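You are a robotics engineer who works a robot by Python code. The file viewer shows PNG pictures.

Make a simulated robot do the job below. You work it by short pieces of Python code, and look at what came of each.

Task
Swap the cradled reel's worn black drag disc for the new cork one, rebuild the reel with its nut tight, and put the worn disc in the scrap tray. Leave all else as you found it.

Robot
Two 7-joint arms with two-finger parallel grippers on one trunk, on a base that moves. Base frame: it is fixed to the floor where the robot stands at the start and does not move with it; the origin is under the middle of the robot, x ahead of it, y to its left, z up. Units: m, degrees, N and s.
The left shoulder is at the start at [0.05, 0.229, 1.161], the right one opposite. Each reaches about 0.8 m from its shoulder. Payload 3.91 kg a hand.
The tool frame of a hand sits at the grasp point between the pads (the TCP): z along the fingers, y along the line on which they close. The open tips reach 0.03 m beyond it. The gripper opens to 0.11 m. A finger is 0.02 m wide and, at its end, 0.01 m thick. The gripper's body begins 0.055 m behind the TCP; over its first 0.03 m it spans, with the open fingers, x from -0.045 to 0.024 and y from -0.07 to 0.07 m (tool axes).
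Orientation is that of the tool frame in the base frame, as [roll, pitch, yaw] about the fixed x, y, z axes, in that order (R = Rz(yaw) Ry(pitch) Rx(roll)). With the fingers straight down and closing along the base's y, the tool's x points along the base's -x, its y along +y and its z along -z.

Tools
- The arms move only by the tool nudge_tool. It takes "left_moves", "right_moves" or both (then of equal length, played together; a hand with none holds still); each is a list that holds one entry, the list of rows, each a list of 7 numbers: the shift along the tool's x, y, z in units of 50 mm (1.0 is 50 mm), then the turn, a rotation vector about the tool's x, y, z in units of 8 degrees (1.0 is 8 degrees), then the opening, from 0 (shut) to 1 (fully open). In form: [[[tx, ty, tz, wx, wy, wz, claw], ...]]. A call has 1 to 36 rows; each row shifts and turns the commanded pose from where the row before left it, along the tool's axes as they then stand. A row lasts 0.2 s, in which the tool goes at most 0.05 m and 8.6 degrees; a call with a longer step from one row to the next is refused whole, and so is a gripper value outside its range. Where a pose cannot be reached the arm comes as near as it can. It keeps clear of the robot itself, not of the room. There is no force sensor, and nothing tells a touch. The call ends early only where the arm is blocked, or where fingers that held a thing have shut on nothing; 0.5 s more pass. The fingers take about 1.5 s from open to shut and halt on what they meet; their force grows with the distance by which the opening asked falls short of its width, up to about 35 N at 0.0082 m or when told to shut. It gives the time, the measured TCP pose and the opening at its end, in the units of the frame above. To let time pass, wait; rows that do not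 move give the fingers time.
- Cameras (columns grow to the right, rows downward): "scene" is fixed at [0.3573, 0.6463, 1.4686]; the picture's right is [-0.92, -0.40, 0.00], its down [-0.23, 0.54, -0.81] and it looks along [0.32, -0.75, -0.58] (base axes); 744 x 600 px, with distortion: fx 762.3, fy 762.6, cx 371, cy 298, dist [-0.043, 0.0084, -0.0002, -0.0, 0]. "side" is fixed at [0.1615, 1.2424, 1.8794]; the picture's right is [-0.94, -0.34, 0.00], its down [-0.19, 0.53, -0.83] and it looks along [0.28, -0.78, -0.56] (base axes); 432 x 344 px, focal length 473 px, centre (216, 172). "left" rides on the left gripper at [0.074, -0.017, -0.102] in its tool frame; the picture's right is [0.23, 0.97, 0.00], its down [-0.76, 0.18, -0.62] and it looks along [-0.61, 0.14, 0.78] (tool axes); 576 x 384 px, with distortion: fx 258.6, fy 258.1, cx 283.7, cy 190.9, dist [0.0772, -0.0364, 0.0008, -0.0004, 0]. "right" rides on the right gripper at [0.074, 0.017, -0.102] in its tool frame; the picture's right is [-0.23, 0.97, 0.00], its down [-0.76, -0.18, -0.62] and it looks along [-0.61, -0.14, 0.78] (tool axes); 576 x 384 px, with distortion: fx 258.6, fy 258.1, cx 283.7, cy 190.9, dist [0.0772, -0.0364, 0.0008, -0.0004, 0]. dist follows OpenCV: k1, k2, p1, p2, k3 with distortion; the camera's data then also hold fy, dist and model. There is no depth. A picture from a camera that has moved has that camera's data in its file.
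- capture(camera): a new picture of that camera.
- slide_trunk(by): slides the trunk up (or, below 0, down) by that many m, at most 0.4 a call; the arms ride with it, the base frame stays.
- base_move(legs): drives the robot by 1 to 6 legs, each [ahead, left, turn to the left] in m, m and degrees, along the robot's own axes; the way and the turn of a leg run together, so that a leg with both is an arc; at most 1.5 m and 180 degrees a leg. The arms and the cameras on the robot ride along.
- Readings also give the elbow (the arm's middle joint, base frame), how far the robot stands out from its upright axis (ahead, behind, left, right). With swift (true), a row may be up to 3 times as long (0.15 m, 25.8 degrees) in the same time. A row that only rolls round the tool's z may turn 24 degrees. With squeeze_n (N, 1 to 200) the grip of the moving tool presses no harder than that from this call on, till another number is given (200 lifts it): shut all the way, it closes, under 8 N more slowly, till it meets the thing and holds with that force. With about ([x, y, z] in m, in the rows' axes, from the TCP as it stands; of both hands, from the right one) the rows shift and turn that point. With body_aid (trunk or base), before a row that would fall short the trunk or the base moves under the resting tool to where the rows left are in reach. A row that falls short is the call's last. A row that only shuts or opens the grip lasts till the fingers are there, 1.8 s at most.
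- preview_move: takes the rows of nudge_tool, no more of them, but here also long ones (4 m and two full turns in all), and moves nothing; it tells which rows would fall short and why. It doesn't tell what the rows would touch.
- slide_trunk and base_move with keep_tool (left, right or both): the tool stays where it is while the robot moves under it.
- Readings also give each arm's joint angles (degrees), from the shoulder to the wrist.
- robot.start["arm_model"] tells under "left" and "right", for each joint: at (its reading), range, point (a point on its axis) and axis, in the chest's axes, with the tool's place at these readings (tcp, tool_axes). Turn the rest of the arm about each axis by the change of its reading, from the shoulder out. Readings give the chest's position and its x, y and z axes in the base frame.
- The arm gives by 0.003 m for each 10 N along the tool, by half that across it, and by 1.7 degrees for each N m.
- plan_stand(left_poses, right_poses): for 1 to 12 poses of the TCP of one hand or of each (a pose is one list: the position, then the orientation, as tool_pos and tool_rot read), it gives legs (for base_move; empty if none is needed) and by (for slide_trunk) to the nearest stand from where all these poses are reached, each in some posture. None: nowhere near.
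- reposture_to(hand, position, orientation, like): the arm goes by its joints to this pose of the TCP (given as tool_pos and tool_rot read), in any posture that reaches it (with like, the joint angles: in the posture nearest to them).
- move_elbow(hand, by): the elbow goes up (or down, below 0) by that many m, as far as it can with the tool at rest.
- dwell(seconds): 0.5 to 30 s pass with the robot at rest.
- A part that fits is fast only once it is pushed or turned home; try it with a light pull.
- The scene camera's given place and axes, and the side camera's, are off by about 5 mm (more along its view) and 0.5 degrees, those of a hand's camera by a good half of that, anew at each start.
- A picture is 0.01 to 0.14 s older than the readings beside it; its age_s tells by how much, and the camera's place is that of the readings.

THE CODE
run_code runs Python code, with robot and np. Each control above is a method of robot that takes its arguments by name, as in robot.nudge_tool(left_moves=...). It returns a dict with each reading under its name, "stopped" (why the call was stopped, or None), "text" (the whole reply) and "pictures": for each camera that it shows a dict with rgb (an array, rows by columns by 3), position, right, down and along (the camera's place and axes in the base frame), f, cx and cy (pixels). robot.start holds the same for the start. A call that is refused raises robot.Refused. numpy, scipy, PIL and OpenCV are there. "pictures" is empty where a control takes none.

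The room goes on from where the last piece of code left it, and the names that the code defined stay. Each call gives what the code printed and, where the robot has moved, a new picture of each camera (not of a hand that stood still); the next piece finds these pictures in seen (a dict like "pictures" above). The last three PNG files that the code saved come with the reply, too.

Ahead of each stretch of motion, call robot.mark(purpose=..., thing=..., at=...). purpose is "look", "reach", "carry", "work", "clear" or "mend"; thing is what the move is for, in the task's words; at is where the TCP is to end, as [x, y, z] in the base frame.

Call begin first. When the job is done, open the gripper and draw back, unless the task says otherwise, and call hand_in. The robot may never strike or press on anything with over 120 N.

Request:
begin()

```text
The code runs in /workdir/runs/start0.
time: 0.0
left_tool_pos: [0.3612, 0.2046, 1.0956]
left_tool_rot: [180.0, 0.1, -179.9]
left_finger_gap: 0.11
left_joint angles: [124.3, 53.9, -104.7, 120.6, 113.8, -91.7, 64.5]
left_elbow: [0.2179, 0.4683, 1.2692]
right_tool_pos: [0.3366, -0.1053, 1.1452]
right_tool_rot: [179.9, -0.1, 179.9]
right_finger_gap: 0.11
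right_joint angles: [96.7, 31.2, -62.0, 115.9, -69.4, 115.0, -89.1]
right_elbow: [0.3199, -0.3738, 1.202]
trunk travel left (down, up): [-0.381, 0.122]
robot x, y, heading: [-0.0014, -0.0005, -0.1]
stands out: [0.408, 0.295, 0.532, 0.443]
chest position: [-0.0005, 0.0005, 1.161]
chest axes: [[1.0, 0.0, 0.0], [0.0, 1.0, 0.0], [0.0, 0.0, 1.0]]
at 0 s; pictures: scene, right, left, side
```

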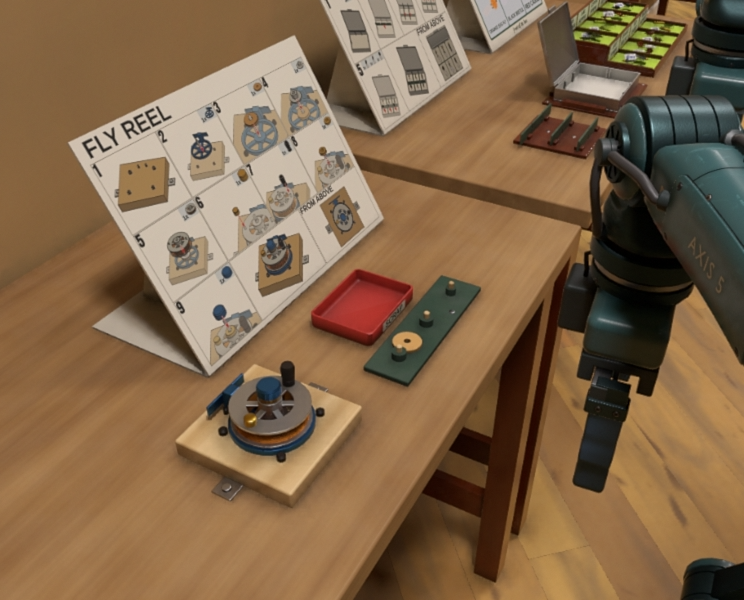

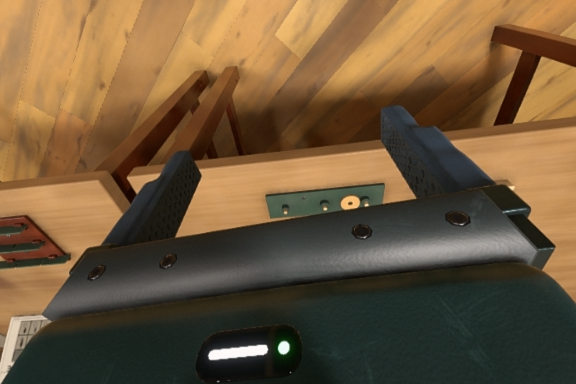

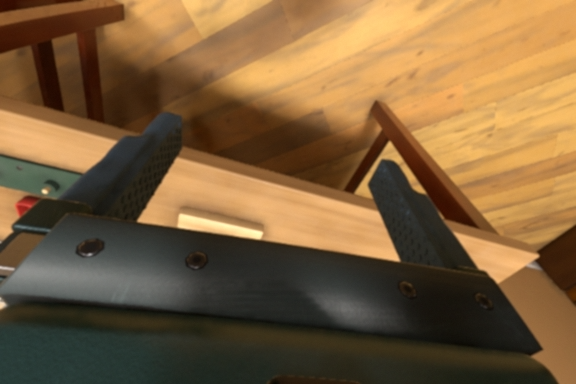

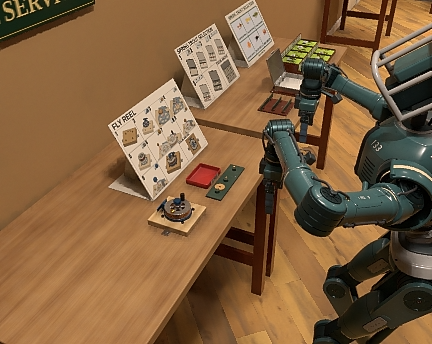

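```python
from PIL import Image
import cv2, json
print(robot.start.keys())
print(robot.start['text'])
p=robot.start['pictures']
for k,v in p.items(): print(k,{a:(b if a!='rgb' else b.shape) for a,b in v.items()})
def crop(pic,box,s,name):
    im=Image.fromarray(pic['rgb'] if isinstance(pic,dict) else pic).crop(box)
    im=im.resize((int(im.width*s),int(im.height*s)),Image.BICUBIC); im.save(name)
crop(p['scene'],(60,20,400,390),3.5,'a.png')
crop(p['scene'],(160,330,380,520),5,'b.png')
crop(p['scene'],(300,250,500,400),5,'c.png')
print(robot.start['arm_model'])
```

```text
dict_keys(['stopped', 'text', 'time', 'left_tool_pos', 'left_tool_rot', 'left_finger_gap', 'left_joint angles', 'left_elbow', 'right_tool_pos', 'right_tool_rot', 'right_finger_gap', 'right_joint angles', 'right_elbow', 'trunk travel left (down, up)', 'robot x, y, heading', 'stands out', 'chest position', 'chest axes', 'pictures', 'arm_model'])
time: 0.0
left_tool_pos: [0.3612, 0.2046, 1.0956]
left_tool_rot: [180.0, 0.1, -179.9]
left_finger_gap: 0.11
left_joint angles: [124.3, 53.9, -104.7, 120.6, 113.8, -91.7, 64.5]
left_elbow: [0.2179, 0.4683, 1.2692]
right_tool_pos: [0.3366, -0.1053, 1.1452]
right_tool_rot: [179.9, -0.1, 179.9]
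right_finger_gap: 0.11
right_joint angles: [96.7, 31.2, -62.0, 115.9, -69.4, 115.0, -89.1]
right_elbow: [0.3199, -0.3738, 1.202]
trunk travel left (down, up): [-0.381, 0.122]
robot x, y, heading: [-0.0014, -0.0005, -0.1]
stands out: [0.408, 0.295, 0.532, 0.443]
chest position: [-0.0005, 0.0005, 1.161]
chest axes: [[1.0, 0.0, 0.0], [0.0, 1.0, 0.0], [0.0, 0.0, 1.0]]
scene {'position': array([0.3573, 0.6463, 1.4686]), 'right': array([-0.9183, -0.396 ,  0.    ]), 'down': array([-0.2313,  0.5363, -0.8117]), 'along': array([ 0.3214, -0.7454, -0.5841]), 'f': 762.3, 'cx': 371.0, 'cy': 298.0, 'fy': 762.6, 'dist': array([-0.043 ,  0.0084, -0.0002, -0.    ,  0.    ]), 'model': 'radial', 'age_s': 0.021, 'rgb': (600, 744, 3)}
right {'position': array([ 0.2635, -0.0883,  1.248 ]), 'right': array([2.285e-01, 9.735e-01, 3.000e-04]), 'down': array([ 0.7627, -0.1792,  0.6214]), 'along': array([ 0.605 , -0.1418, -0.7835]), 'f': 258.6, 'cx': 283.7, 'cy': 190.9, 'fy': 258.1, 'dist': array([ 0.0772, -0.0364,  0.0008, -0.0004,  0.    ]), 'model': 'radial', 'age_s': 0.038, 'rgb': (384, 576, 3)}
left {'position': array([0.2892, 0.1874, 1.1965]), 'right': array([-2.288e-01,  9.735e-01,  8.000e-04]), 'down': array([0.7619, 0.1786, 0.6226]), 'along': array([ 0.6059,  0.143 , -0.7825]), 'f': 258.6, 'cx': 283.7, 'cy': 190.9, 'fy': 258.1, 'dist': array([ 0.0772, -0.0364,  0.0008, -0.0004,  0.    ]), 'model': 'radial', 'age_s': 0.018, 'rgb': (384, 576, 3)}
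side {'position': array([0.1615, 1.2424, 1.8794]), 'right': array([-0.9422, -0.3351,  0.    ]), 'down': array([-0.1875,  0.5272, -0.8288]), 'along': array([ 0.2777, -0.7808, -0.5596]), 'f': 472.6, 'cx': 216.0, 'cy': 172.0, 'age_s': 0.015, 'rgb': (344, 432, 3)}
{'left': {'at': [124.27, 53.89, -104.68, 120.58, 113.77, -91.68, 64.53], 'range': [[-66.0, 170.0], [-23.0, 147.0], [-147.0, 147.0], [2.0, 144.0], [-164.0, 164.0], [-115.0, 115.0], [-172.0, 172.0]], 'point': [[0.05, 0.1646, 0.0], [0.05, 0.229, 0.0], [0.0953, 0.3041, 0.0309], [0.2168, 0.468, 0.1075], [0.2745, 0.3896, 0.1184], [0.3625, 0.2056, 0.1245], [0.3625, 0.2056, 0.0695]], 'axis': [[0.0, -1.0, 0.0], [-0.5631, 0.0, 0.8264], [-0.4871, -0.8078, -0.3319], [0.3756, 0.1493, -0.9147], [-0.431, 0.9019, -0.0297], [-0.9023, -0.4312, -0.0001], [-0.0003, 0.0003, 1.0]], 'slides': [False, False, False, False, False, False, False], 'tcp': [0.3625, 0.2055, -0.0655], 'tool_axes': [[-1.0, -0.0013, -0.0003], [-0.0013, 1.0, -0.0003], [0.0003, -0.0003, -1.0]]}, 'right': {'at': [96.71, 31.2, -61.97, 115.89, -69.37, 115.05, -89.14], 'range': [[-66.0, 170.0], [-23.0, 147.0], [-147.0, 147.0], [2.0, 144.0], [-164.0, 164.0], [-115.0, 115.0], [-172.0, 172.0]], 'point': [[0.05, -0.1646, 0.0], [0.05, -0.229, 0.0], [0.129, -0.2772, 0.0093], [0.3213, -0.3745, 0.0414], [0.339, -0.2903, 0.0884], [0.3366, -0.1056, 0.175], [0.3364, -0.1055, 0.12]], 'axis': [[0.0, -1.0, 0.0], [0.1168, 0.0, -0.9932], [0.8495, -0.518, 0.0999], [-0.3448, -0.4019, 0.8483], [-0.0118, 0.9055, 0.4242], [-0.9999, -0.0141, 0.0022], [-0.0023, 0.0009, -1.0]], 'slides': [False, False, False, False, False, False, False], 'tcp': [0.3361, -0.1054, -0.015], 'tool_axes': [[-1.0, 0.001, 0.0023], [0.001, 1.0, 0.0009], [-0.0023, 0.0009, -1.0]]}}
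at 0 s; pictures: a.png, b.png, c.png
```

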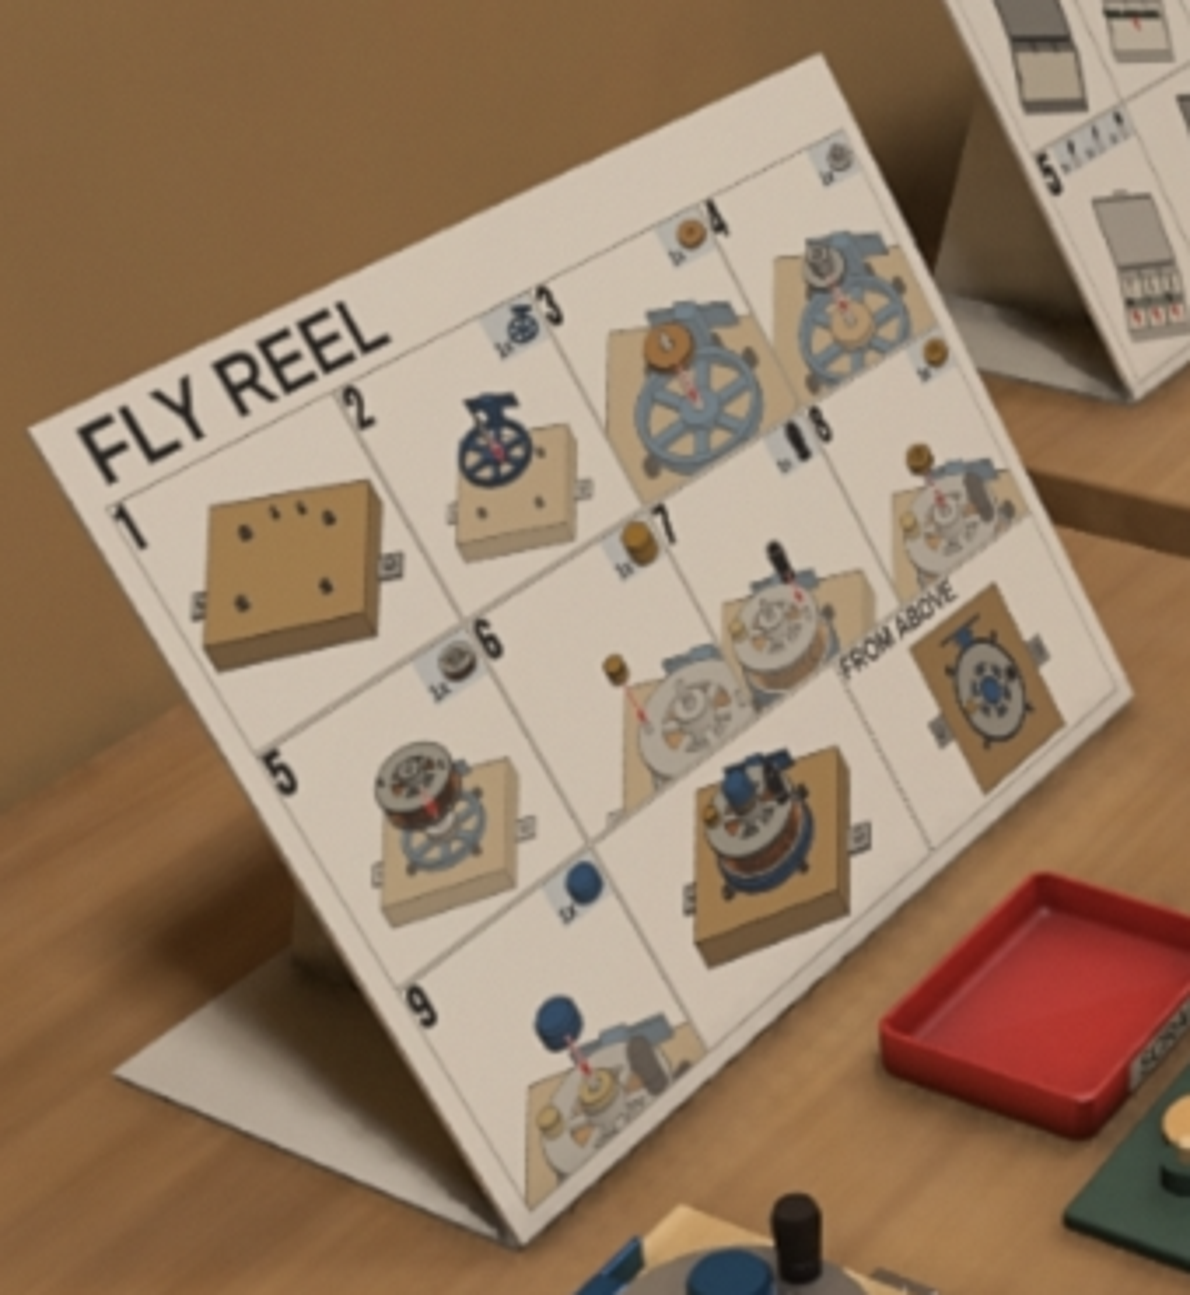

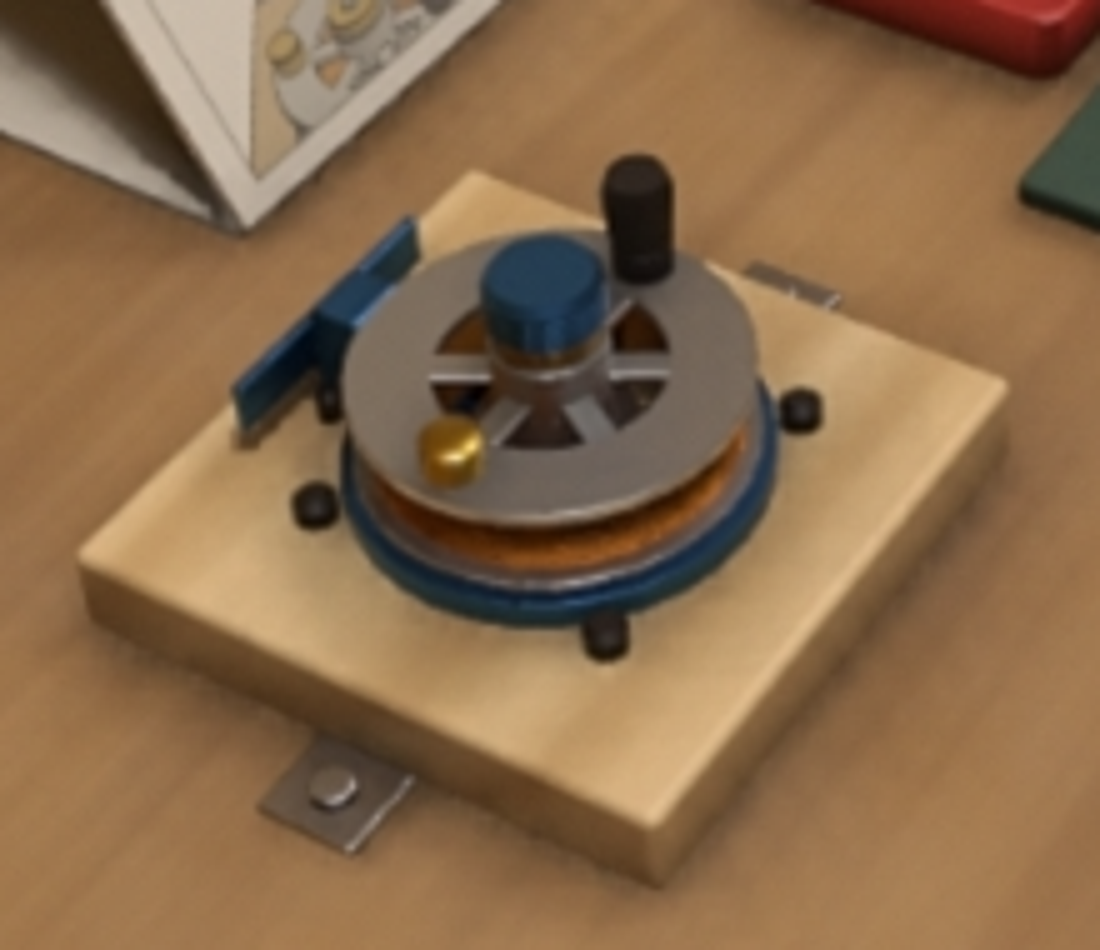

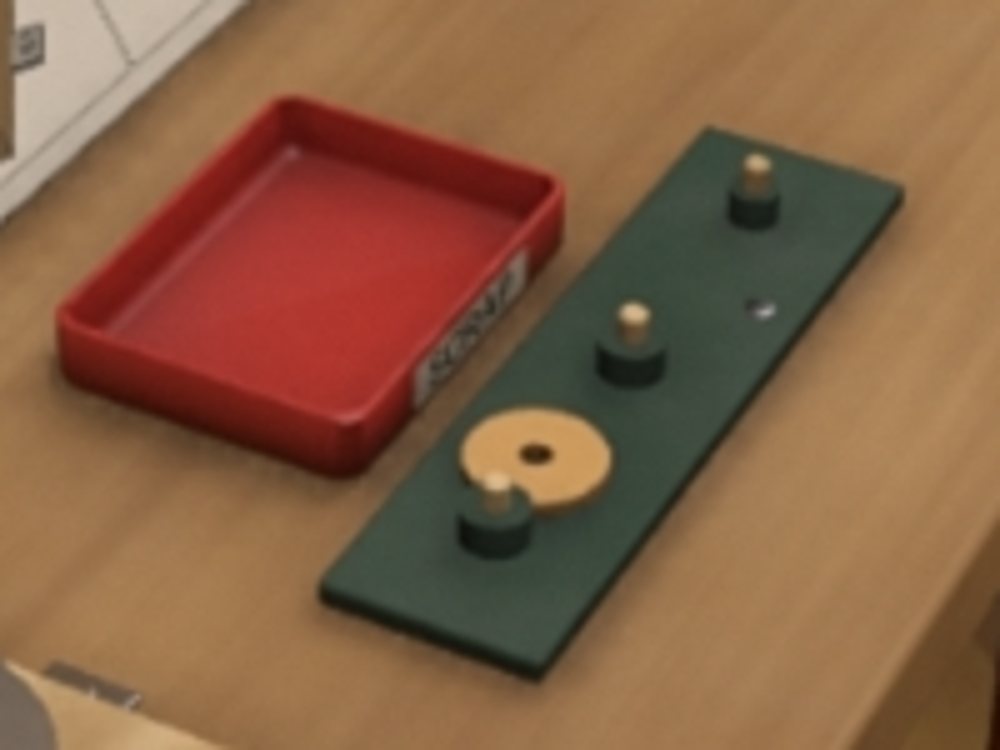

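```python
def avg(cam,n=6):
    ps=[robot.capture(camera=cam)['pictures'][cam] for i in range(n)]
    q=dict(ps[-1]); q['rgb']=np.mean([x['rgb'].astype(float) for x in ps],0).round().astype(np.uint8); return q
r=robot.capture(camera='scene'); print(r['text'])
S0=avg('scene',8)
src=np.float32([[60+28/3.5,20+430/3.5],[60+822/3.5,20+53/3.5],[60+1134/3.5,20+695/3.5],[60+522/3.5,20+1245/3.5]])
W,H=1700,1300
M=cv2.getPerspectiveTransform(src,np.float32([[0,0],[W,0],[W,H],[0,H]]))
B=cv2.warpPerspective(S0['rgb'],M,(W,H),flags=cv2.INTER_LANCZOS4)
Image.fromarray(B).save('a.png')
crop(S0,(200,350,340,470),8,'b.png')
crop(p['right'],(250,160,410,240),7,'c.png')
```

```text
taken
at 0 s; pictures: a.png, b.png, c.png
```

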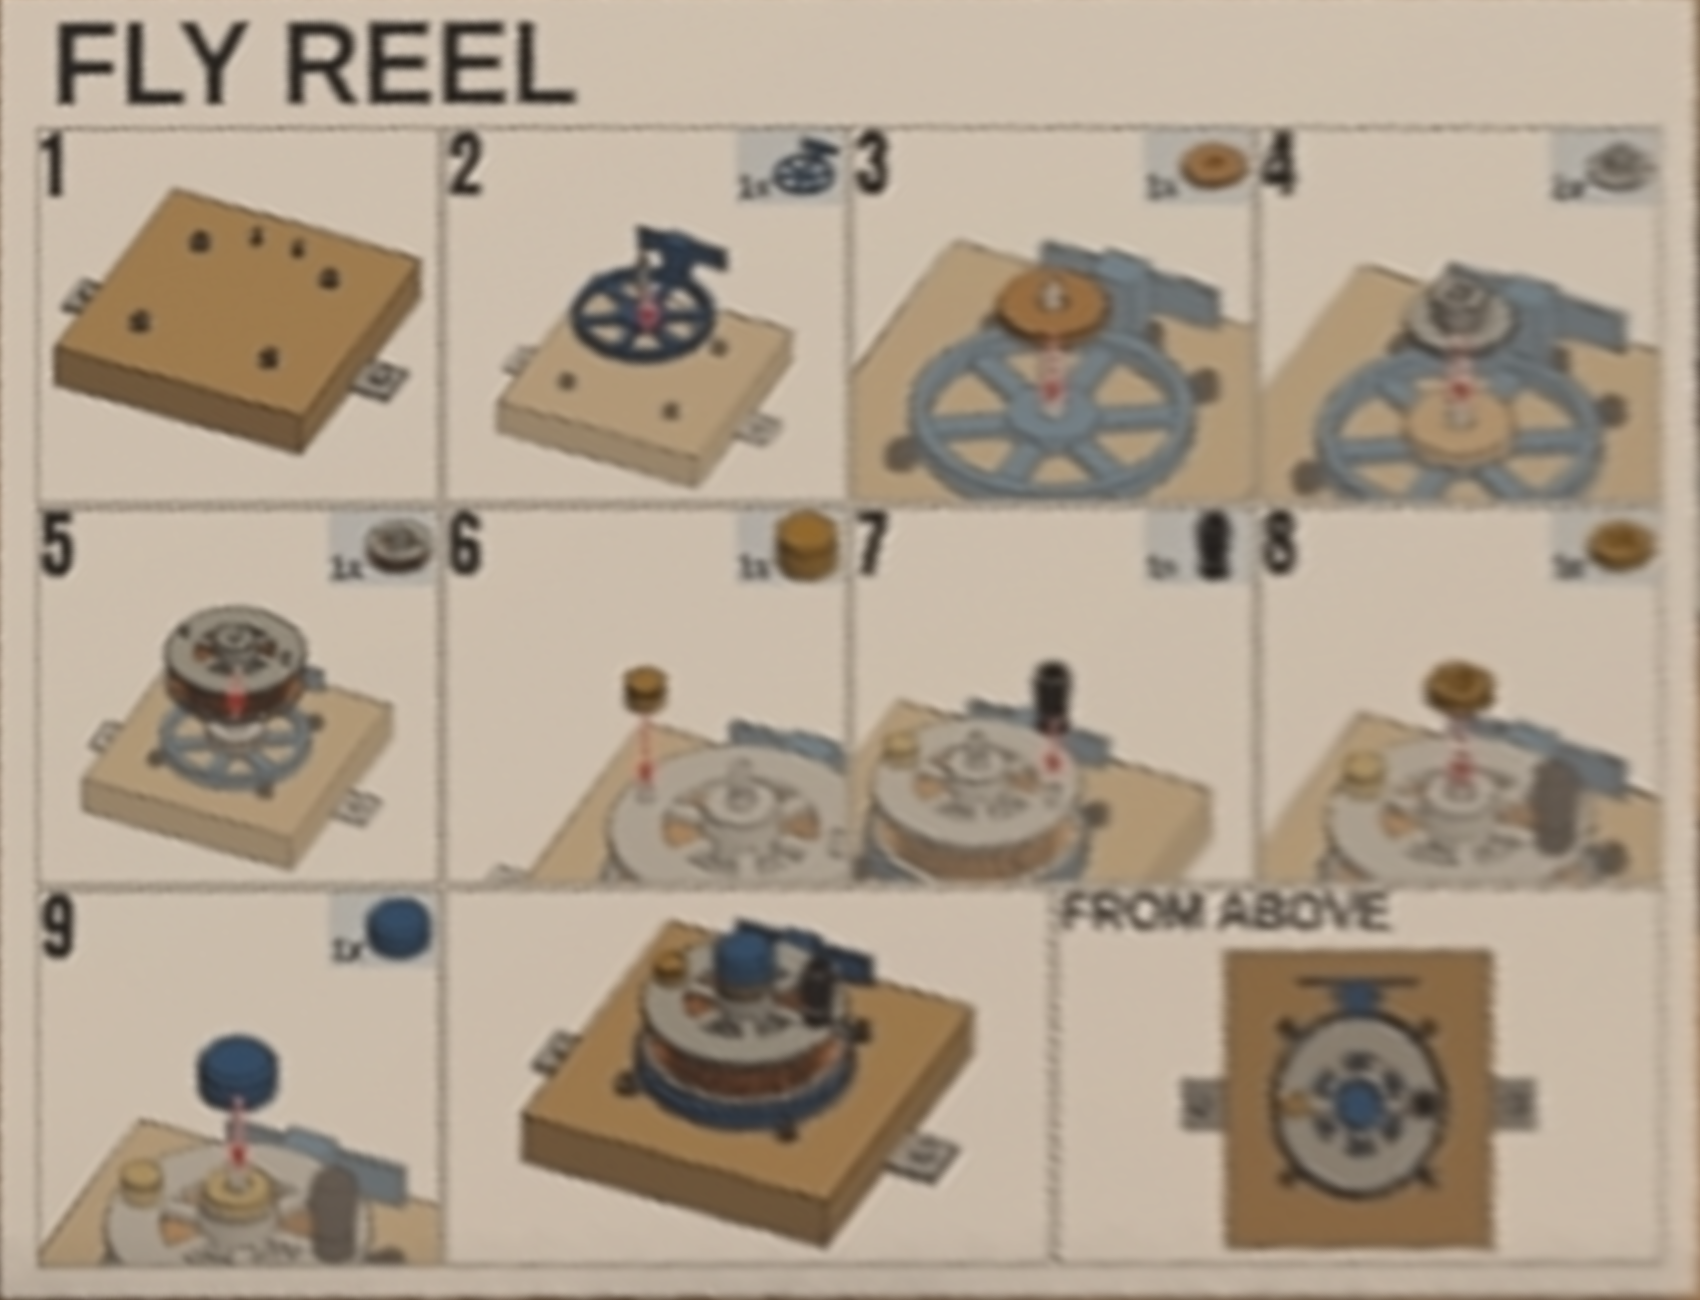

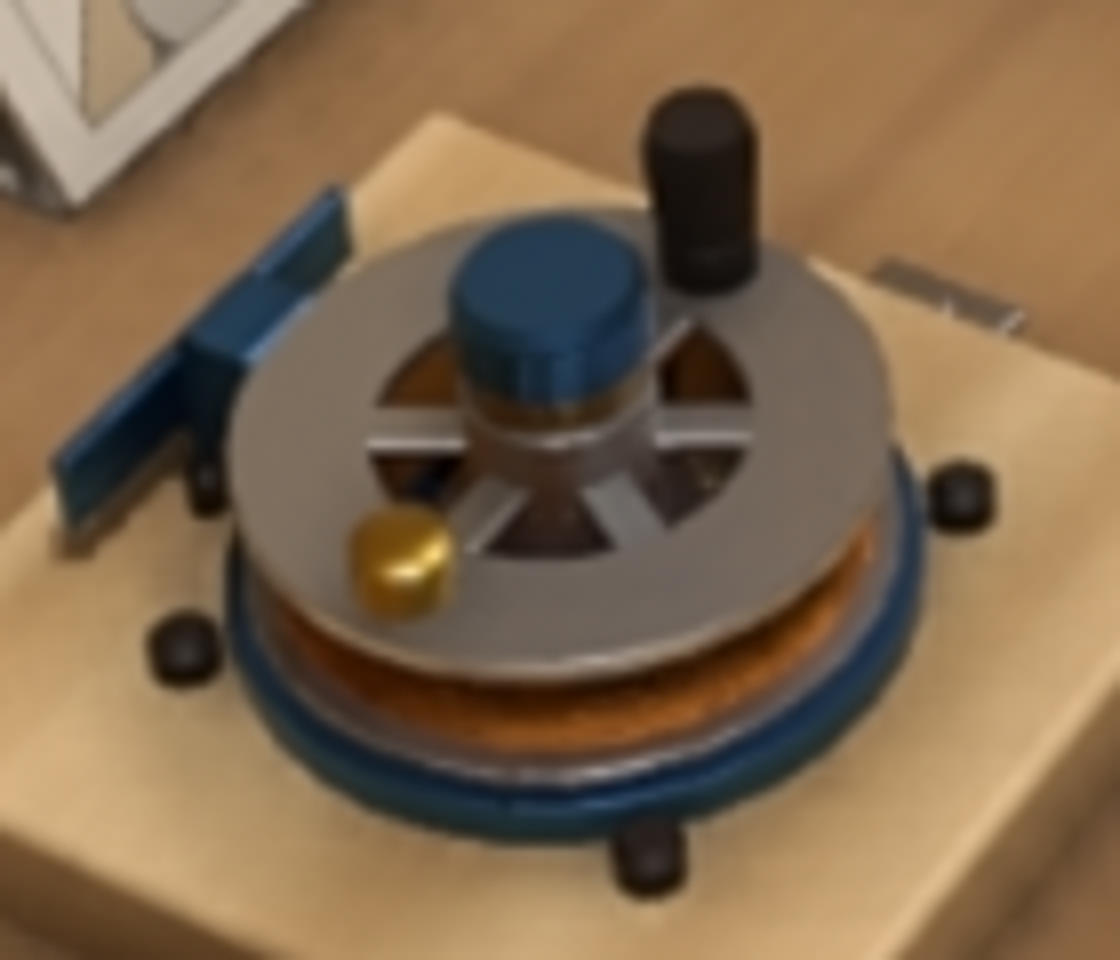

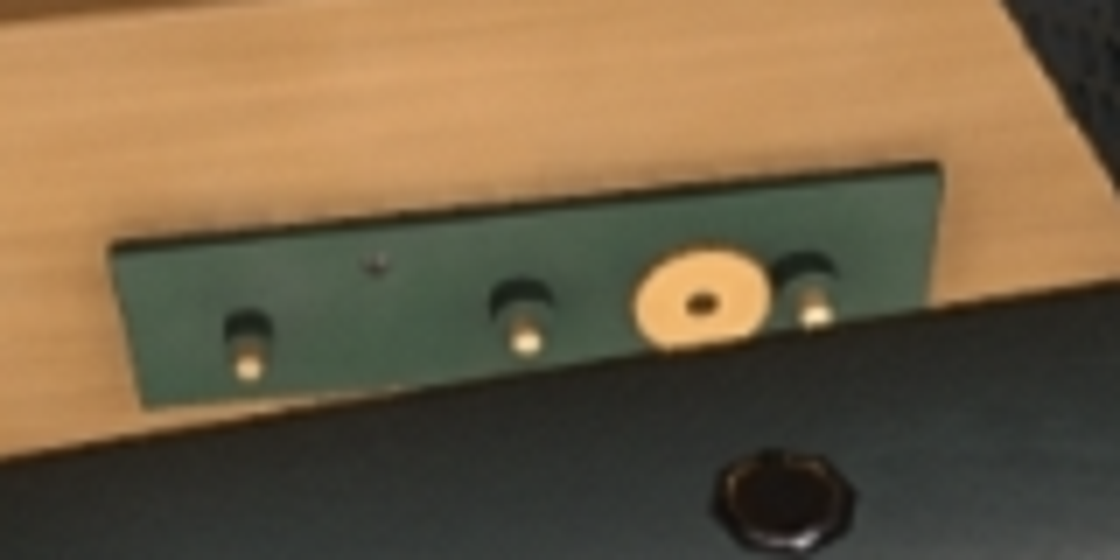

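```python
from scipy.spatial.transform import Rotation as Rot
from scipy.optimize import least_squares
np.set_printoptions(precision=4,suppress=True,linewidth=160)
def KD(c):
    K=np.array([[c['f'],0,c['cx']],[0,c.get('fy',c['f']),c['cy']],[0,0,1.]]); D=np.array(c.get('dist',np.zeros(5)),float); return K,D
def Rc(c):
    R=np.array([c['right'],c['down'],c['along']],float); u,s,vt=np.linalg.svd(R); return u@vt
def ray(c,uv):
    K,D=KD(c)
    n=cv2.undistortPointsIter(np.array([[uv]],float),K,D,None,None,(3,50,1e-9))[0,0] if hasattr(cv2,'undistortPointsIter') else cv2.undistortPoints(np.array([[uv]],float),K,D)[0,0]
    d=Rc(c).T@np.array([n[0],n[1],1]); return np.array(c['position'],float),d/np.linalg.norm(d)
def proj(c,P):
    P=np.atleast_2d(np.array(P,float)); K,D=KD(c)
    X=(P-c['position'])@Rc(c).T; x=X[:,0]/X[:,2]; y=X[:,1]/X[:,2]; r2=x*x+y*y
    k=1+D[0]*r2+D[1]*r2**2+D[4]*r2**3
    xd=x*k+2*D[2]*x*y+D[3]*(r2+2*x*x); yd=y*k+D[2]*(r2+2*y*y)+2*D[3]*x*y
    return np.c_[K[0,0]*xd+K[0,2],K[1,1]*yd+K[1,2]]
def onz(c,uv,z):
    o,d=ray(c,uv); return o+d*(z-o[2])/d[2]
def tri(*obs):
    A=np.zeros((3,3));b=np.zeros(3)
    for c,uv in obs:
        o,d=ray(c,uv); Mx=np.eye(3)-np.outer(d,d); A+=Mx;b+=Mx@o
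    P=np.linalg.solve(A,b); return P,[np.round(proj(c,P)[0]-uv,1) for c,uv in obs]
def cp(box,s,x,y): return np.array([box[0]+(x+.5)/s-.5,box[1]+(y+.5)/s-.5])
R0=avg('right',6); L0=avg('left',6); D0=avg('side',8)
bs=(300,250);br=(250,160)
for n,a,b in [('pegC top',(757,163),(248,368)),('pegB top',(633,314),(526,342)),('pegA top',(496,482),(816,314)),('cork hole',(536,454),(702,304)),('corner near far',(904,187),(110,252)),('corner near near',(540,671),(942,170)),('corner back far',(708,127),(143,407)),('screw',(759,307),(375,265))]:
    print(n,tri((S0,cp(bs,5,*a)),(R0,cp(br,7,*b))))
crop(D0,(135,150,255,245),9,'a.png')
crop(L0,(0,130,300,260),4,'b.png')
crop(S0,(355,265,490,395),8,'c.png')
```

```text
pegC top (array([ 0.5894, -0.1623,  0.8928]), [array([0.5, 0.8]), array([-0.1,  0.6])])
pegB top (array([ 0.5978, -0.0885,  0.8914]), [array([0.3, 0.5]), array([-0. ,  0.4])])
pegA top (array([ 0.6054, -0.0137,  0.8907]), [array([0.3, 0.4]), array([-0. ,  0.3])])
cork hole (array([ 0.6054, -0.0406,  0.8795]), [array([0.2, 0.3]), array([-0. ,  0.2])])
corner near far (array([ 0.5562, -0.1924,  0.8749]), [array([0.5, 0.8]), array([-0.1,  0.7])])
corner near near (array([0.5797, 0.0235, 0.8712]), [array([-0.1, -0.1]), array([ 0. , -0.1])])
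corner back far (array([ 0.6147, -0.1992,  0.8744]), [array([0.5, 1. ]), array([-0.1,  0.8])])
screw (array([ 0.5752, -0.124 ,  0.876 ]), [array([0.3, 0.5]), array([-0. ,  0.4])])
at 0 s; pictures: a.png, b.png, c.png
```

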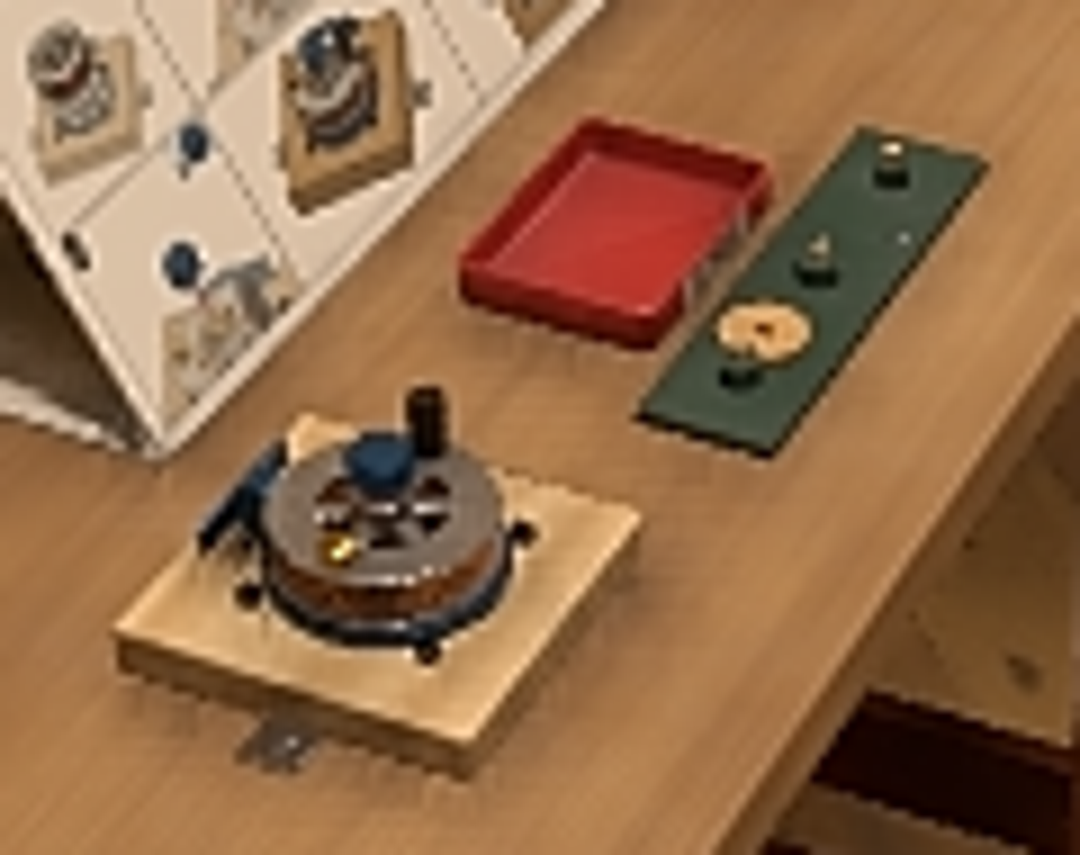

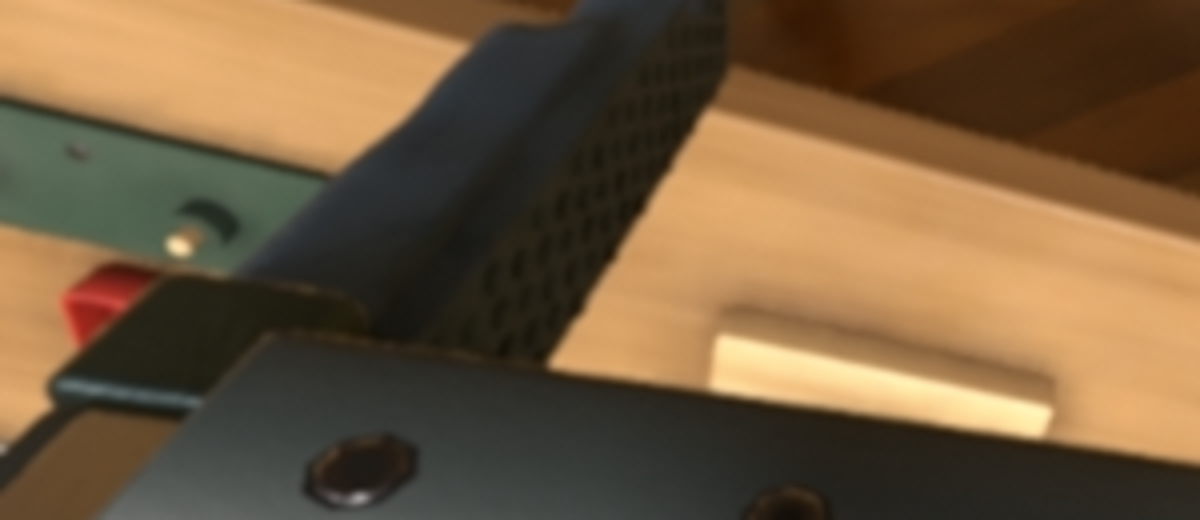

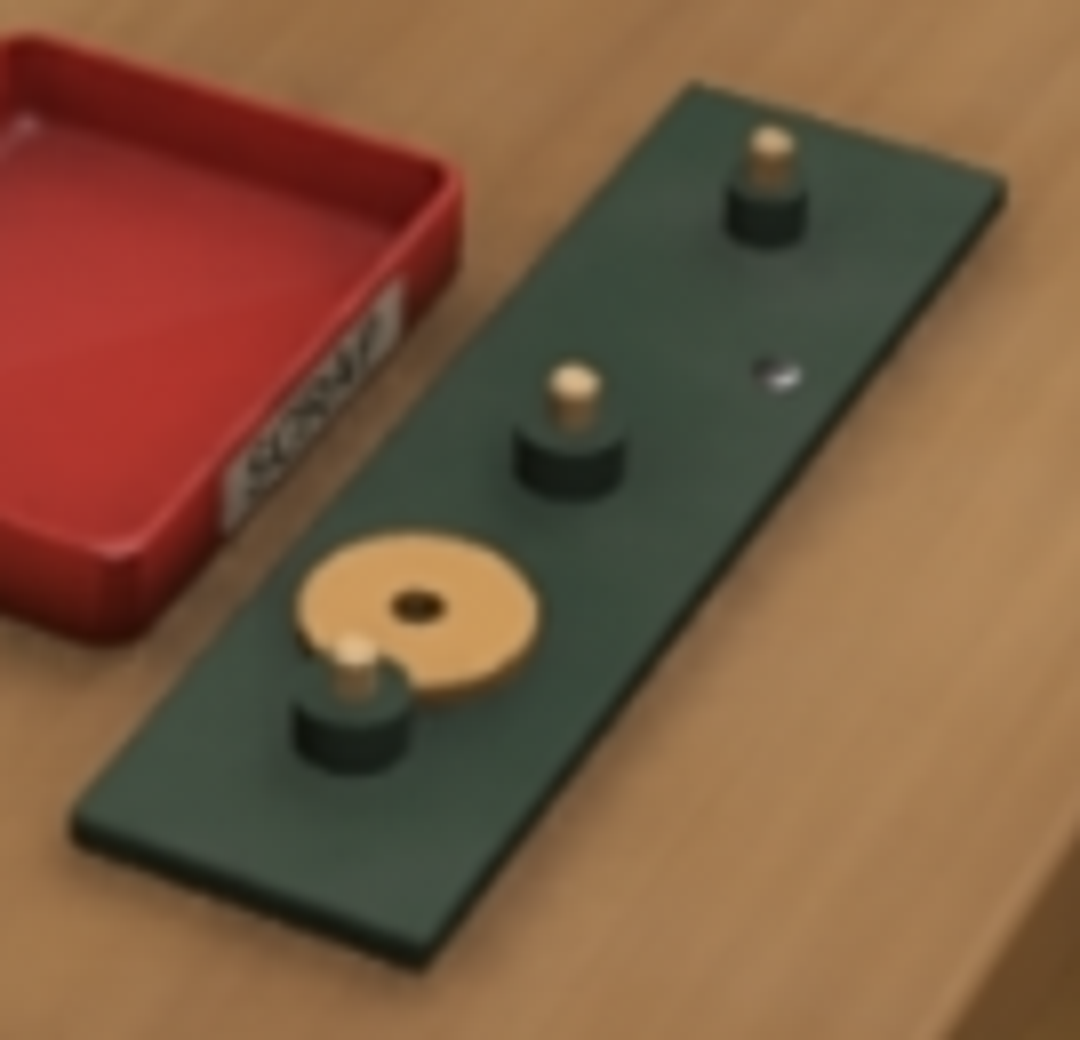

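```python
bb=(160,330); bl=(0,130); bd=(135,150)
print('cradle corner front-right',tri((S0,cp(bb,5,1007,383)),(L0,cp(bl,4,716,335)),(D0,cp(bd,9,642,514))))
print('cradle corner front-left',tri((S0,cp(bb,5,655,828)),(L0,cp(bl,4,1052,408)),(D0,cp(bd,9,470,742))))
print('cradle corner front-left bot',tri((S0,cp(bb,5,658,886)),(L0,cp(bl,4,1054,378)),(D0,cp(bd,9,470,778))))
print('pegB',tri((S0,cp(bs,5,633,314)),(L0,cp(bl,4,180,243)),(R0,cp(br,7,526,342))))
b8=(200,350)
print('nut top',tri((S0,cp(b8,8,548,283)),(D0,cp(bd,9,380,452))))
for z in [0.885,0.89]:
  print(z,[onz(S0,cp(bb,5,*u),z) for u in [(1007,383),(655,828),(78,557),(473,170)]])
print('table edge',[onz(S0,u,0.868) for u in [(580,226),(470,395),(340,597)]])
print('legs',onz(S0,(495,581),0),onz(S0,(476,572),0),onz(D0,(258,294),0), onz(D0,(268,276),0))
print('board',[onz(S0,u,0.868) for u in [(209,376),(384,219),(93,327)]], tri((S0,(68,143)),(D0,(108,125))),tri((S0,(295,35)),(D0,(172,78))))
crop(D0,(216,100,432,344),5,'a.png')
```

```text
cradle corner front-right (array([0.6062, 0.0919, 0.8966]), [array([ 1.7, -7.4]), array([0. , 1.4]), array([0.1, 2.8])])
cradle corner front-left (array([0.6185, 0.2293, 0.8961]), [array([ 2.5, -8.8]), array([0.6, 1.2]), array([-0.1,  2.8])])
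cradle corner front-left bot (array([0.619 , 0.2291, 0.8786]), [array([ 2.6, -8.9]), array([0.5, 1.4]), array([-0. ,  2.9])])
pegB (array([ 0.5977, -0.0887,  0.8934]), [array([ 0.5, -0.8]), array([ 1.9, -1.4]), array([-0. ,  1.1])])
nut top (array([0.6497, 0.2121, 1.0071]), [array([-4. , -4.8]), array([1.3, 1.4])])
0.885 [array([0.6082, 0.0922, 0.885 ]), array([0.6206, 0.2319, 0.885 ]), array([0.7649, 0.2169, 0.885 ]), array([0.7521, 0.0766, 0.885 ])]
0.89 [array([0.606 , 0.0969, 0.89  ]), array([0.6184, 0.2355, 0.89  ]), array([0.7614, 0.2206, 0.89  ]), array([0.7487, 0.0815, 0.89  ])]
table edge [array([ 0.4647, -0.4256,  0.868 ]), array([0.508 , 0.0098, 0.868 ]), array([0.5351, 0.3027, 0.868 ])]
legs [ 0.4972 -0.3628  0.    ] [ 0.5421 -0.3683  0.    ] [ 0.5152 -0.3965  0.    ] [ 0.4978 -0.535  -0.    ]
board [array([0.8013, 0.1009, 0.868 ]), array([ 0.7534, -0.324 ,  0.868 ]), array([0.9913, 0.0804, 0.868 ])] (array([0.9499, 0.0814, 1.1385]), [array([ 1.8, -6.8]), array([-0.6,  2.2])]) (array([ 0.9546, -0.4363,  1.1024]), [array([ 1.1, -0.7]), array([-0.4,  0.3])])
at 0 s; pictures: a.png
```

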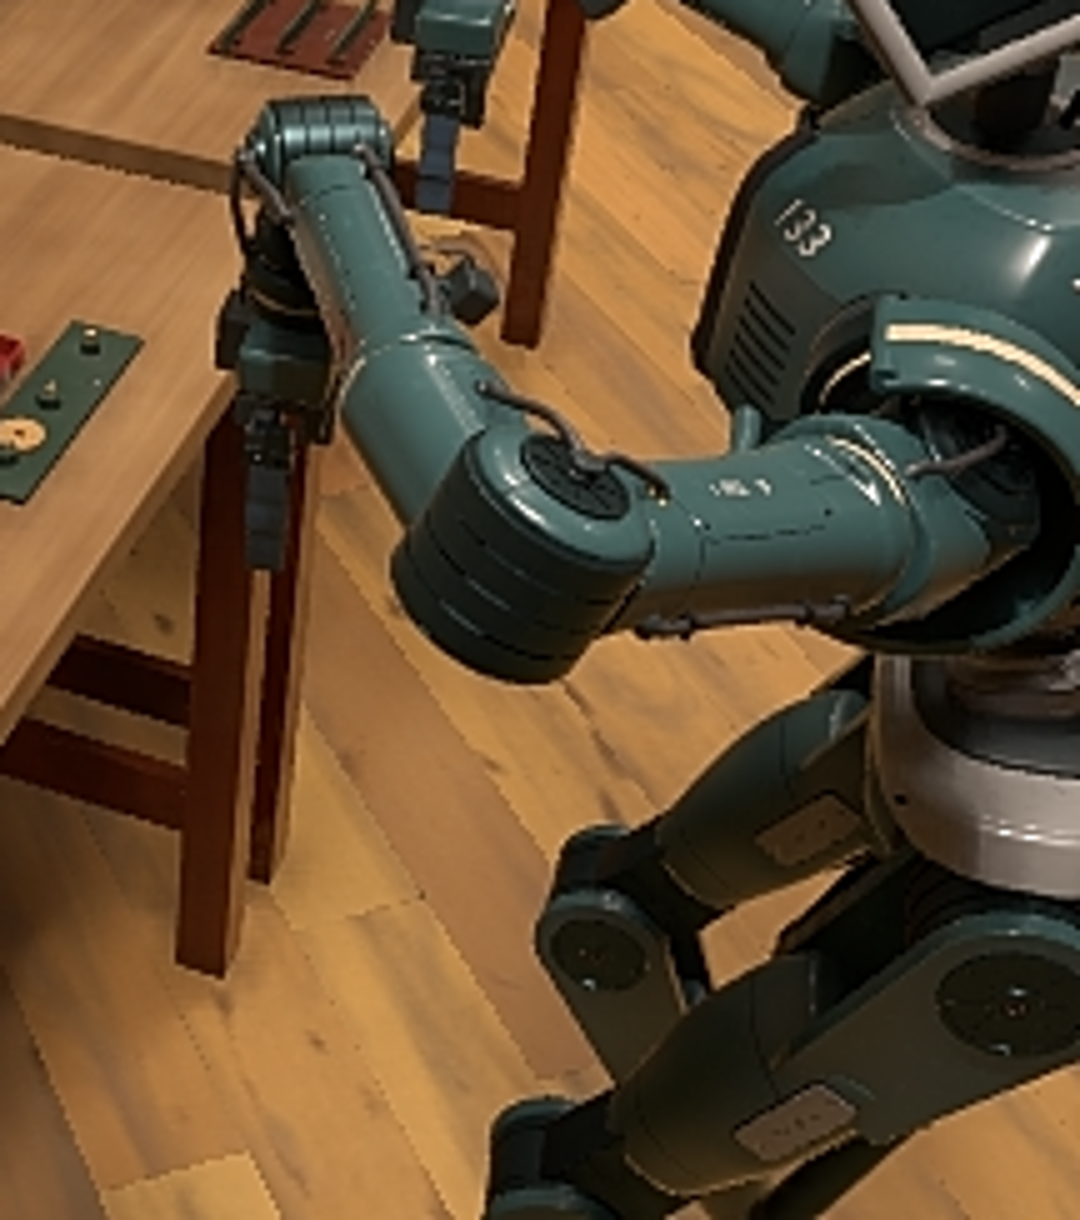

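```python
def circ(c,r,z,n=90):
    t=np.linspace(0,2*np.pi,n); return np.c_[c[0]+r*np.cos(t),c[1]+r*np.sin(t),np.full(n,z)]
def fitc(P):
    P=np.array(P)[:,:2]; A=np.c_[2*P,np.ones(len(P))]; s=np.linalg.lstsq(A,(P**2).sum(1),rcond=None)[0]
    r=np.sqrt(s[2]+s[0]**2+s[1]**2); return s[:2],r,np.std(np.linalg.norm(P-s[:2],axis=1)-r)
pins=[onz(S0,cp(b8,8,*u),0.887+0.004) for u in [(185,649),(649,858),(961,497)]]
print(pins,(pins[0]+pins[2])/2)
fl=[(229,440),(260,345),(350,262),(450,222),(800,258),(870,335),(891,420),(860,530),(760,615),(560,664),(400,635),(270,540)]
nt=[(450,290),(480,235),(550,215),(620,237),(646,285),(615,333),(550,351),(480,333)]
for z in [0.915,0.92,0.925,0.93]:
    print('flange',z,fitc([onz(S0,cp(b8,8,*u),z) for u in fl]))
for z in [0.94,0.945,0.95,0.955]:
    print('nut',z,fitc([onz(S0,cp(b8,8,*u),z) for u in nt]))
print('handle base',onz(S0,cp(b8,8,708,262),0.921),'cw',onz(S0,cp(b8,8,403,585),0.921))
for z in [0.945,0.95,0.955]: print('handle top',onz(S0,cp(b8,8,699,118),z))
```

```text
[array([0.7236, 0.1891, 0.891 ]), array([0.6502, 0.1969, 0.891 ]), array([0.6429, 0.1233, 0.891 ])] [0.6833 0.1562 0.891 ]
flange 0.915 (array([0.685, 0.153]), np.float64(0.043495303737987226), np.float64(0.0011128459868502282))
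flange 0.92 (array([0.682 , 0.1575]), np.float64(0.04310246320567513), np.float64(0.0011027949934719074))
flange 0.925 (array([0.679 , 0.1619]), np.float64(0.04270962267335116), np.float64(0.0010927440000935687))
flange 0.93 (array([0.6761, 0.1664]), np.float64(0.04231678214104073), np.float64(0.0010826930067151879))
nut 0.94 (array([0.6847, 0.1536]), np.float64(0.012783169679510435), np.float64(0.0004731127001011182))
nut 0.945 (array([0.6816, 0.1583]), np.float64(0.012662254340129648), np.float64(0.00046863755159465666))
nut 0.95 (array([0.6785, 0.163 ]), np.float64(0.012541339000747708), np.float64(0.00046416240308823207))
nut 0.955 (array([0.6754, 0.1676]), np.float64(0.012420423661355501), np.float64(0.00045968725458174313))
handle base [0.6789 0.1239 0.921 ] cw [0.6854 0.1924 0.921 ]
handle top [0.6793 0.1225 0.945 ]
handle top [0.6762 0.1275 0.95  ]
handle top [0.6731 0.1325 0.955 ]
at 0 s; pictures: none, as the robot has not moved
```

```python
LOG=[]
def Rpsi(psi): return Rot.from_euler('xyz',[180,0,180+psi],degrees=True)
def show(r,h='right'):
    print('t',r['time'],'stop',r['stopped'],'pos',r[h+'_tool_pos'],'rot',r[h+'_tool_rot'],'gap',r[h+'_finger_gap'],'q',r[h+'_joint angles'],'chest',r['chest position'])
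robot.mark(purpose='reach',thing="reel's nut",at=[0.537,0.035,1.145])
r=robot.base_move(legs=[[0.20,0.14,0]])
print(r['text'])
last=r
```

```text
time: 2.2
left_tool_pos: [0.5603, 0.3459, 1.0952]
left_tool_rot: [180.0, 0.1, -179.8]
left_finger_gap: 0.11
left_joint angles: [124.3, 53.9, -104.7, 120.6, 113.8, -91.7, 64.5]
left_elbow: [0.4132, 0.6076, 1.2682]
right_tool_pos: [0.5362, 0.0353, 1.1451]
right_tool_rot: [180.0, -0.2, -179.8]
right_finger_gap: 0.11
right_joint angles: [96.7, 31.2, -62.0, 115.9, -69.4, 115.0, -89.1]
right_elbow: [0.5203, -0.2352, 1.2006]
trunk travel left (down, up): [-0.381, 0.122]
robot x, y, heading: [0.1986, 0.1369, 0.0]
stands out: [0.408, 0.295, 0.532, 0.442]
chest position: [0.1983, 0.1391, 1.1612]
chest axes: [[1.0, 0.0017, -0.0004], [-0.0017, 1.0, -0.0003], [0.0004, 0.0003, 1.0]]
at 2 s; pictures: scene, right, left, side
```

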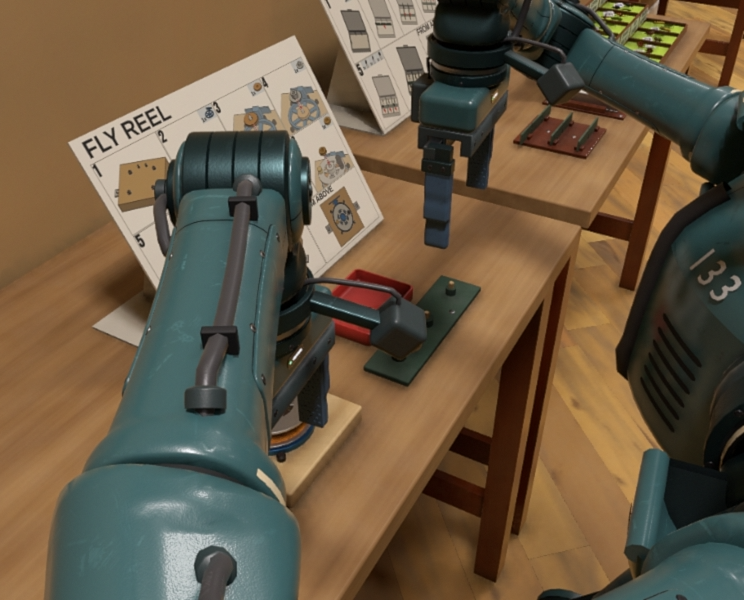

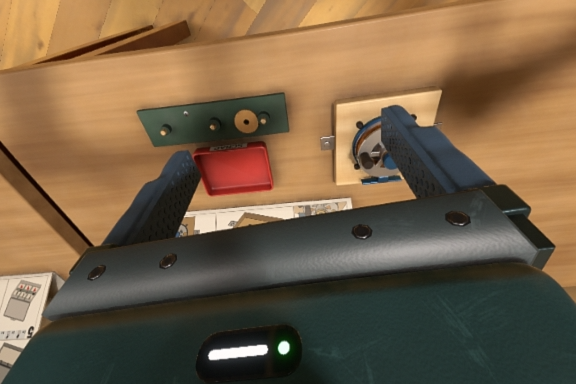

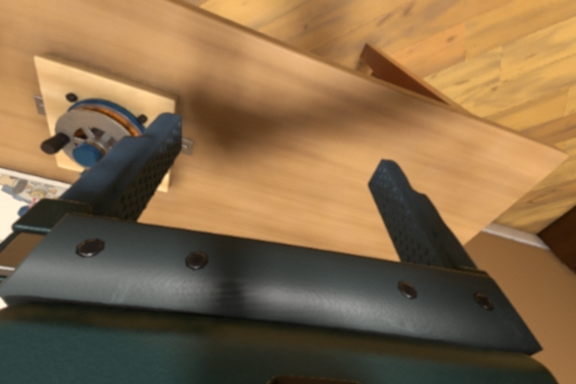

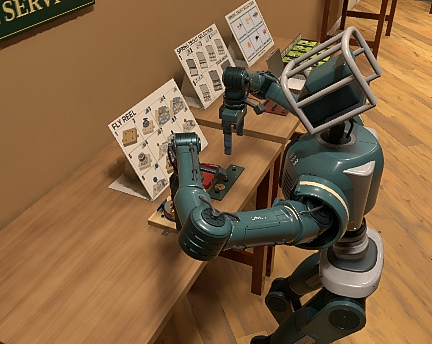

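```python
AM=robot.start['arm_model']
CH=np.array([0.1992,0.1398,1.161]); CHR=Rot.from_euler('z',0.08,degrees=True)
def fk(q,h='right',chz=None):
    m=AM[h]; R=Rot.identity(); t=np.zeros(3)
    for i in range(7):
        a=np.array(m['axis'][i]);a=a/np.linalg.norm(a); pt=np.array(m['point'][i])
        Ri=Rot.from_rotvec(a*np.radians(q[i]-m['at'][i])); ti=pt-Ri.apply(pt)
        t=R.apply(ti)+t; R=R*Ri
    P=R.apply(m['tcp'])+t; Rt=R*Rot.from_matrix(np.array(m['tool_axes']).T)
    c=CH.copy()
    if chz is not None: c[2]=chz
    return CHR.apply(P)+c, CHR*Rt
CMD={'right':dict(p=np.array([0.5358,0.0350,1.1455]),psi=0.08,g=0.11),'left':dict(p=np.array([0.561,0.3458,1.0954]),psi=0.1,g=0.11)}
def rows_for(h,pts):
    """pts: list of (p,psi,gap) one per row"""
    c=CMD[h]; p=c['p'].copy(); psi=c['psi']; out=[]
    for P,s,g in pts:
        P=np.array(P,float); d=Rpsi(psi).inv().apply(P-p)/0.05
        out.append([float(d[0]),float(d[1]),float(d[2]),0.,0.,float(-(s-psi)/8),float(np.clip(g/0.11,0,1))]); p=P;psi=s
    return out
def path(h,wps,v=0.03,w=8.4,n=None,ease=True):
    """smooth path through waypoints (x,y,z,psi,gap)"""
    from scipy.interpolate import PchipInterpolator
    c=CMD[h]; W=np.array([[*c['p'],c['psi'],c['g']]]+[list(x) for x in wps],float)
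    d=np.maximum(np.maximum(np.linalg.norm(np.diff(W[:,:3],axis=0),axis=1)/v,np.abs(np.diff(W[:,3]))/w),1e-3)
    s=np.r_[0,np.cumsum(d)]; f=PchipInterpolator(s,W)
    ss=np.linspace(0,s[-1],2000); X=f(ss)
    dd=np.maximum(np.linalg.norm(np.diff(X[:,:3],axis=0),axis=1)/v,np.abs(np.diff(X[:,3]))/w)+1e-9
    L=np.r_[0,np.cumsum(dd)]
    N=n or max(1,int(np.ceil(L[-1]-1e-4)))
    Y=f(np.interp(np.linspace(0,L[-1],N+1)[1:],L,ss))
    return [(y[:3],y[3],y[4]) for y in Y]
def run(pts,lpts=None,**kw):
    global last
    for i in range(0,len(pts),36):
        a=dict(right_moves=[rows_for('right',pts[i:i+36])])
        if lpts: a['left_moves']=[rows_for('left',lpts[i:i+36])]
        r=robot.nudge_tool(**a,**kw); last=r
        e=pts[i:i+36][-1]; CMD['right']=dict(p=np.array(e[0],float),psi=float(e[1]),g=float(e[2]))
        if lpts: e=lpts[i:i+36][-1]; CMD['left']=dict(p=np.array(e[0],float),psi=float(e[1]),g=float(e[2]))
        LOG.append((dict(CMD['right']),{k:v for k,v in r.items() if k!='pictures'}))
        rep(r)
        if r['stopped']: print(r['text']); raise RuntimeError('stopped')
    return r
def rep(r):
    c=CMD['right']; P,Rt=fk(r['right_joint angles'])
    e=(Rot.from_euler('xyz',r['right_tool_rot'],degrees=True)*Rpsi(c['psi']).inv()).as_rotvec(degrees=True)
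    e2=(Rt*Rpsi(c['psi']).inv()).as_rotvec(degrees=True)
    print(f"t{r['time']} cmd",c['p'],round(c['psi'],1),'| read-cmd mm',np.round((np.array(r['right_tool_pos'])-c['p'])*1e3,1),'fk-cmd',np.round((P-c['p'])*1e3,1),'rot err',np.round(e,1),np.round(e2,1),'gap',r['right_finger_gap'],'q',r['right_joint angles'],'chz',r['chest position'][2],r['trunk travel left (down, up)'])
V={}
def view(name,n=4):
    c=avg('right',n); c['cmd']=dict(CMD['right']); c['rd']={k:v for k,v in last.items() if k!='pictures'}; V[name]=c; return c
view('r1'); L1=avg('left',4)
rep(last)
pr=path('right',[(0.635,0.115,1.06,-96,0.075)])
pl=path('left',[(0.44,0.58,1.02,0.1,0.11)],n=len(pr))
print(len(pr))
print(robot.preview_move(right_moves=[rows_for('right',pr)],left_moves=[rows_for('left',pl)])['text'])
pr2=path('right',[(0.635,0.115,1.06,-96,0.075),(0.672,0.147,1.02,-186,0.06),(0.683,0.156,0.995,-276,0.05)])
print(len(pr2),robot.preview_move(right_moves=[rows_for('right',pr2)])['text'])
crop(V['r1'],(120,70,460,220),4,'a.png'); crop(L1,(10,40,210,210),5,'b.png')
```

```text
t2.2 cmd [0.5358 0.035  1.1455] 0.1 | read-cmd mm [ 0.4  0.3 -0.4] fk-cmd [-0.3  0.   0.3] rot err [-0.   0.2  0.1] [ 0.1  0.1 -0.1] gap 0.11 q [96.7, 31.2, -62.0, 115.9, -69.4, 115.0, -89.1] chz 1.1612 [-0.381, 0.122]
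12
every row is in reach
33 every row is in reach
at 2 s; pictures: scene, side, a.png, b.png
```

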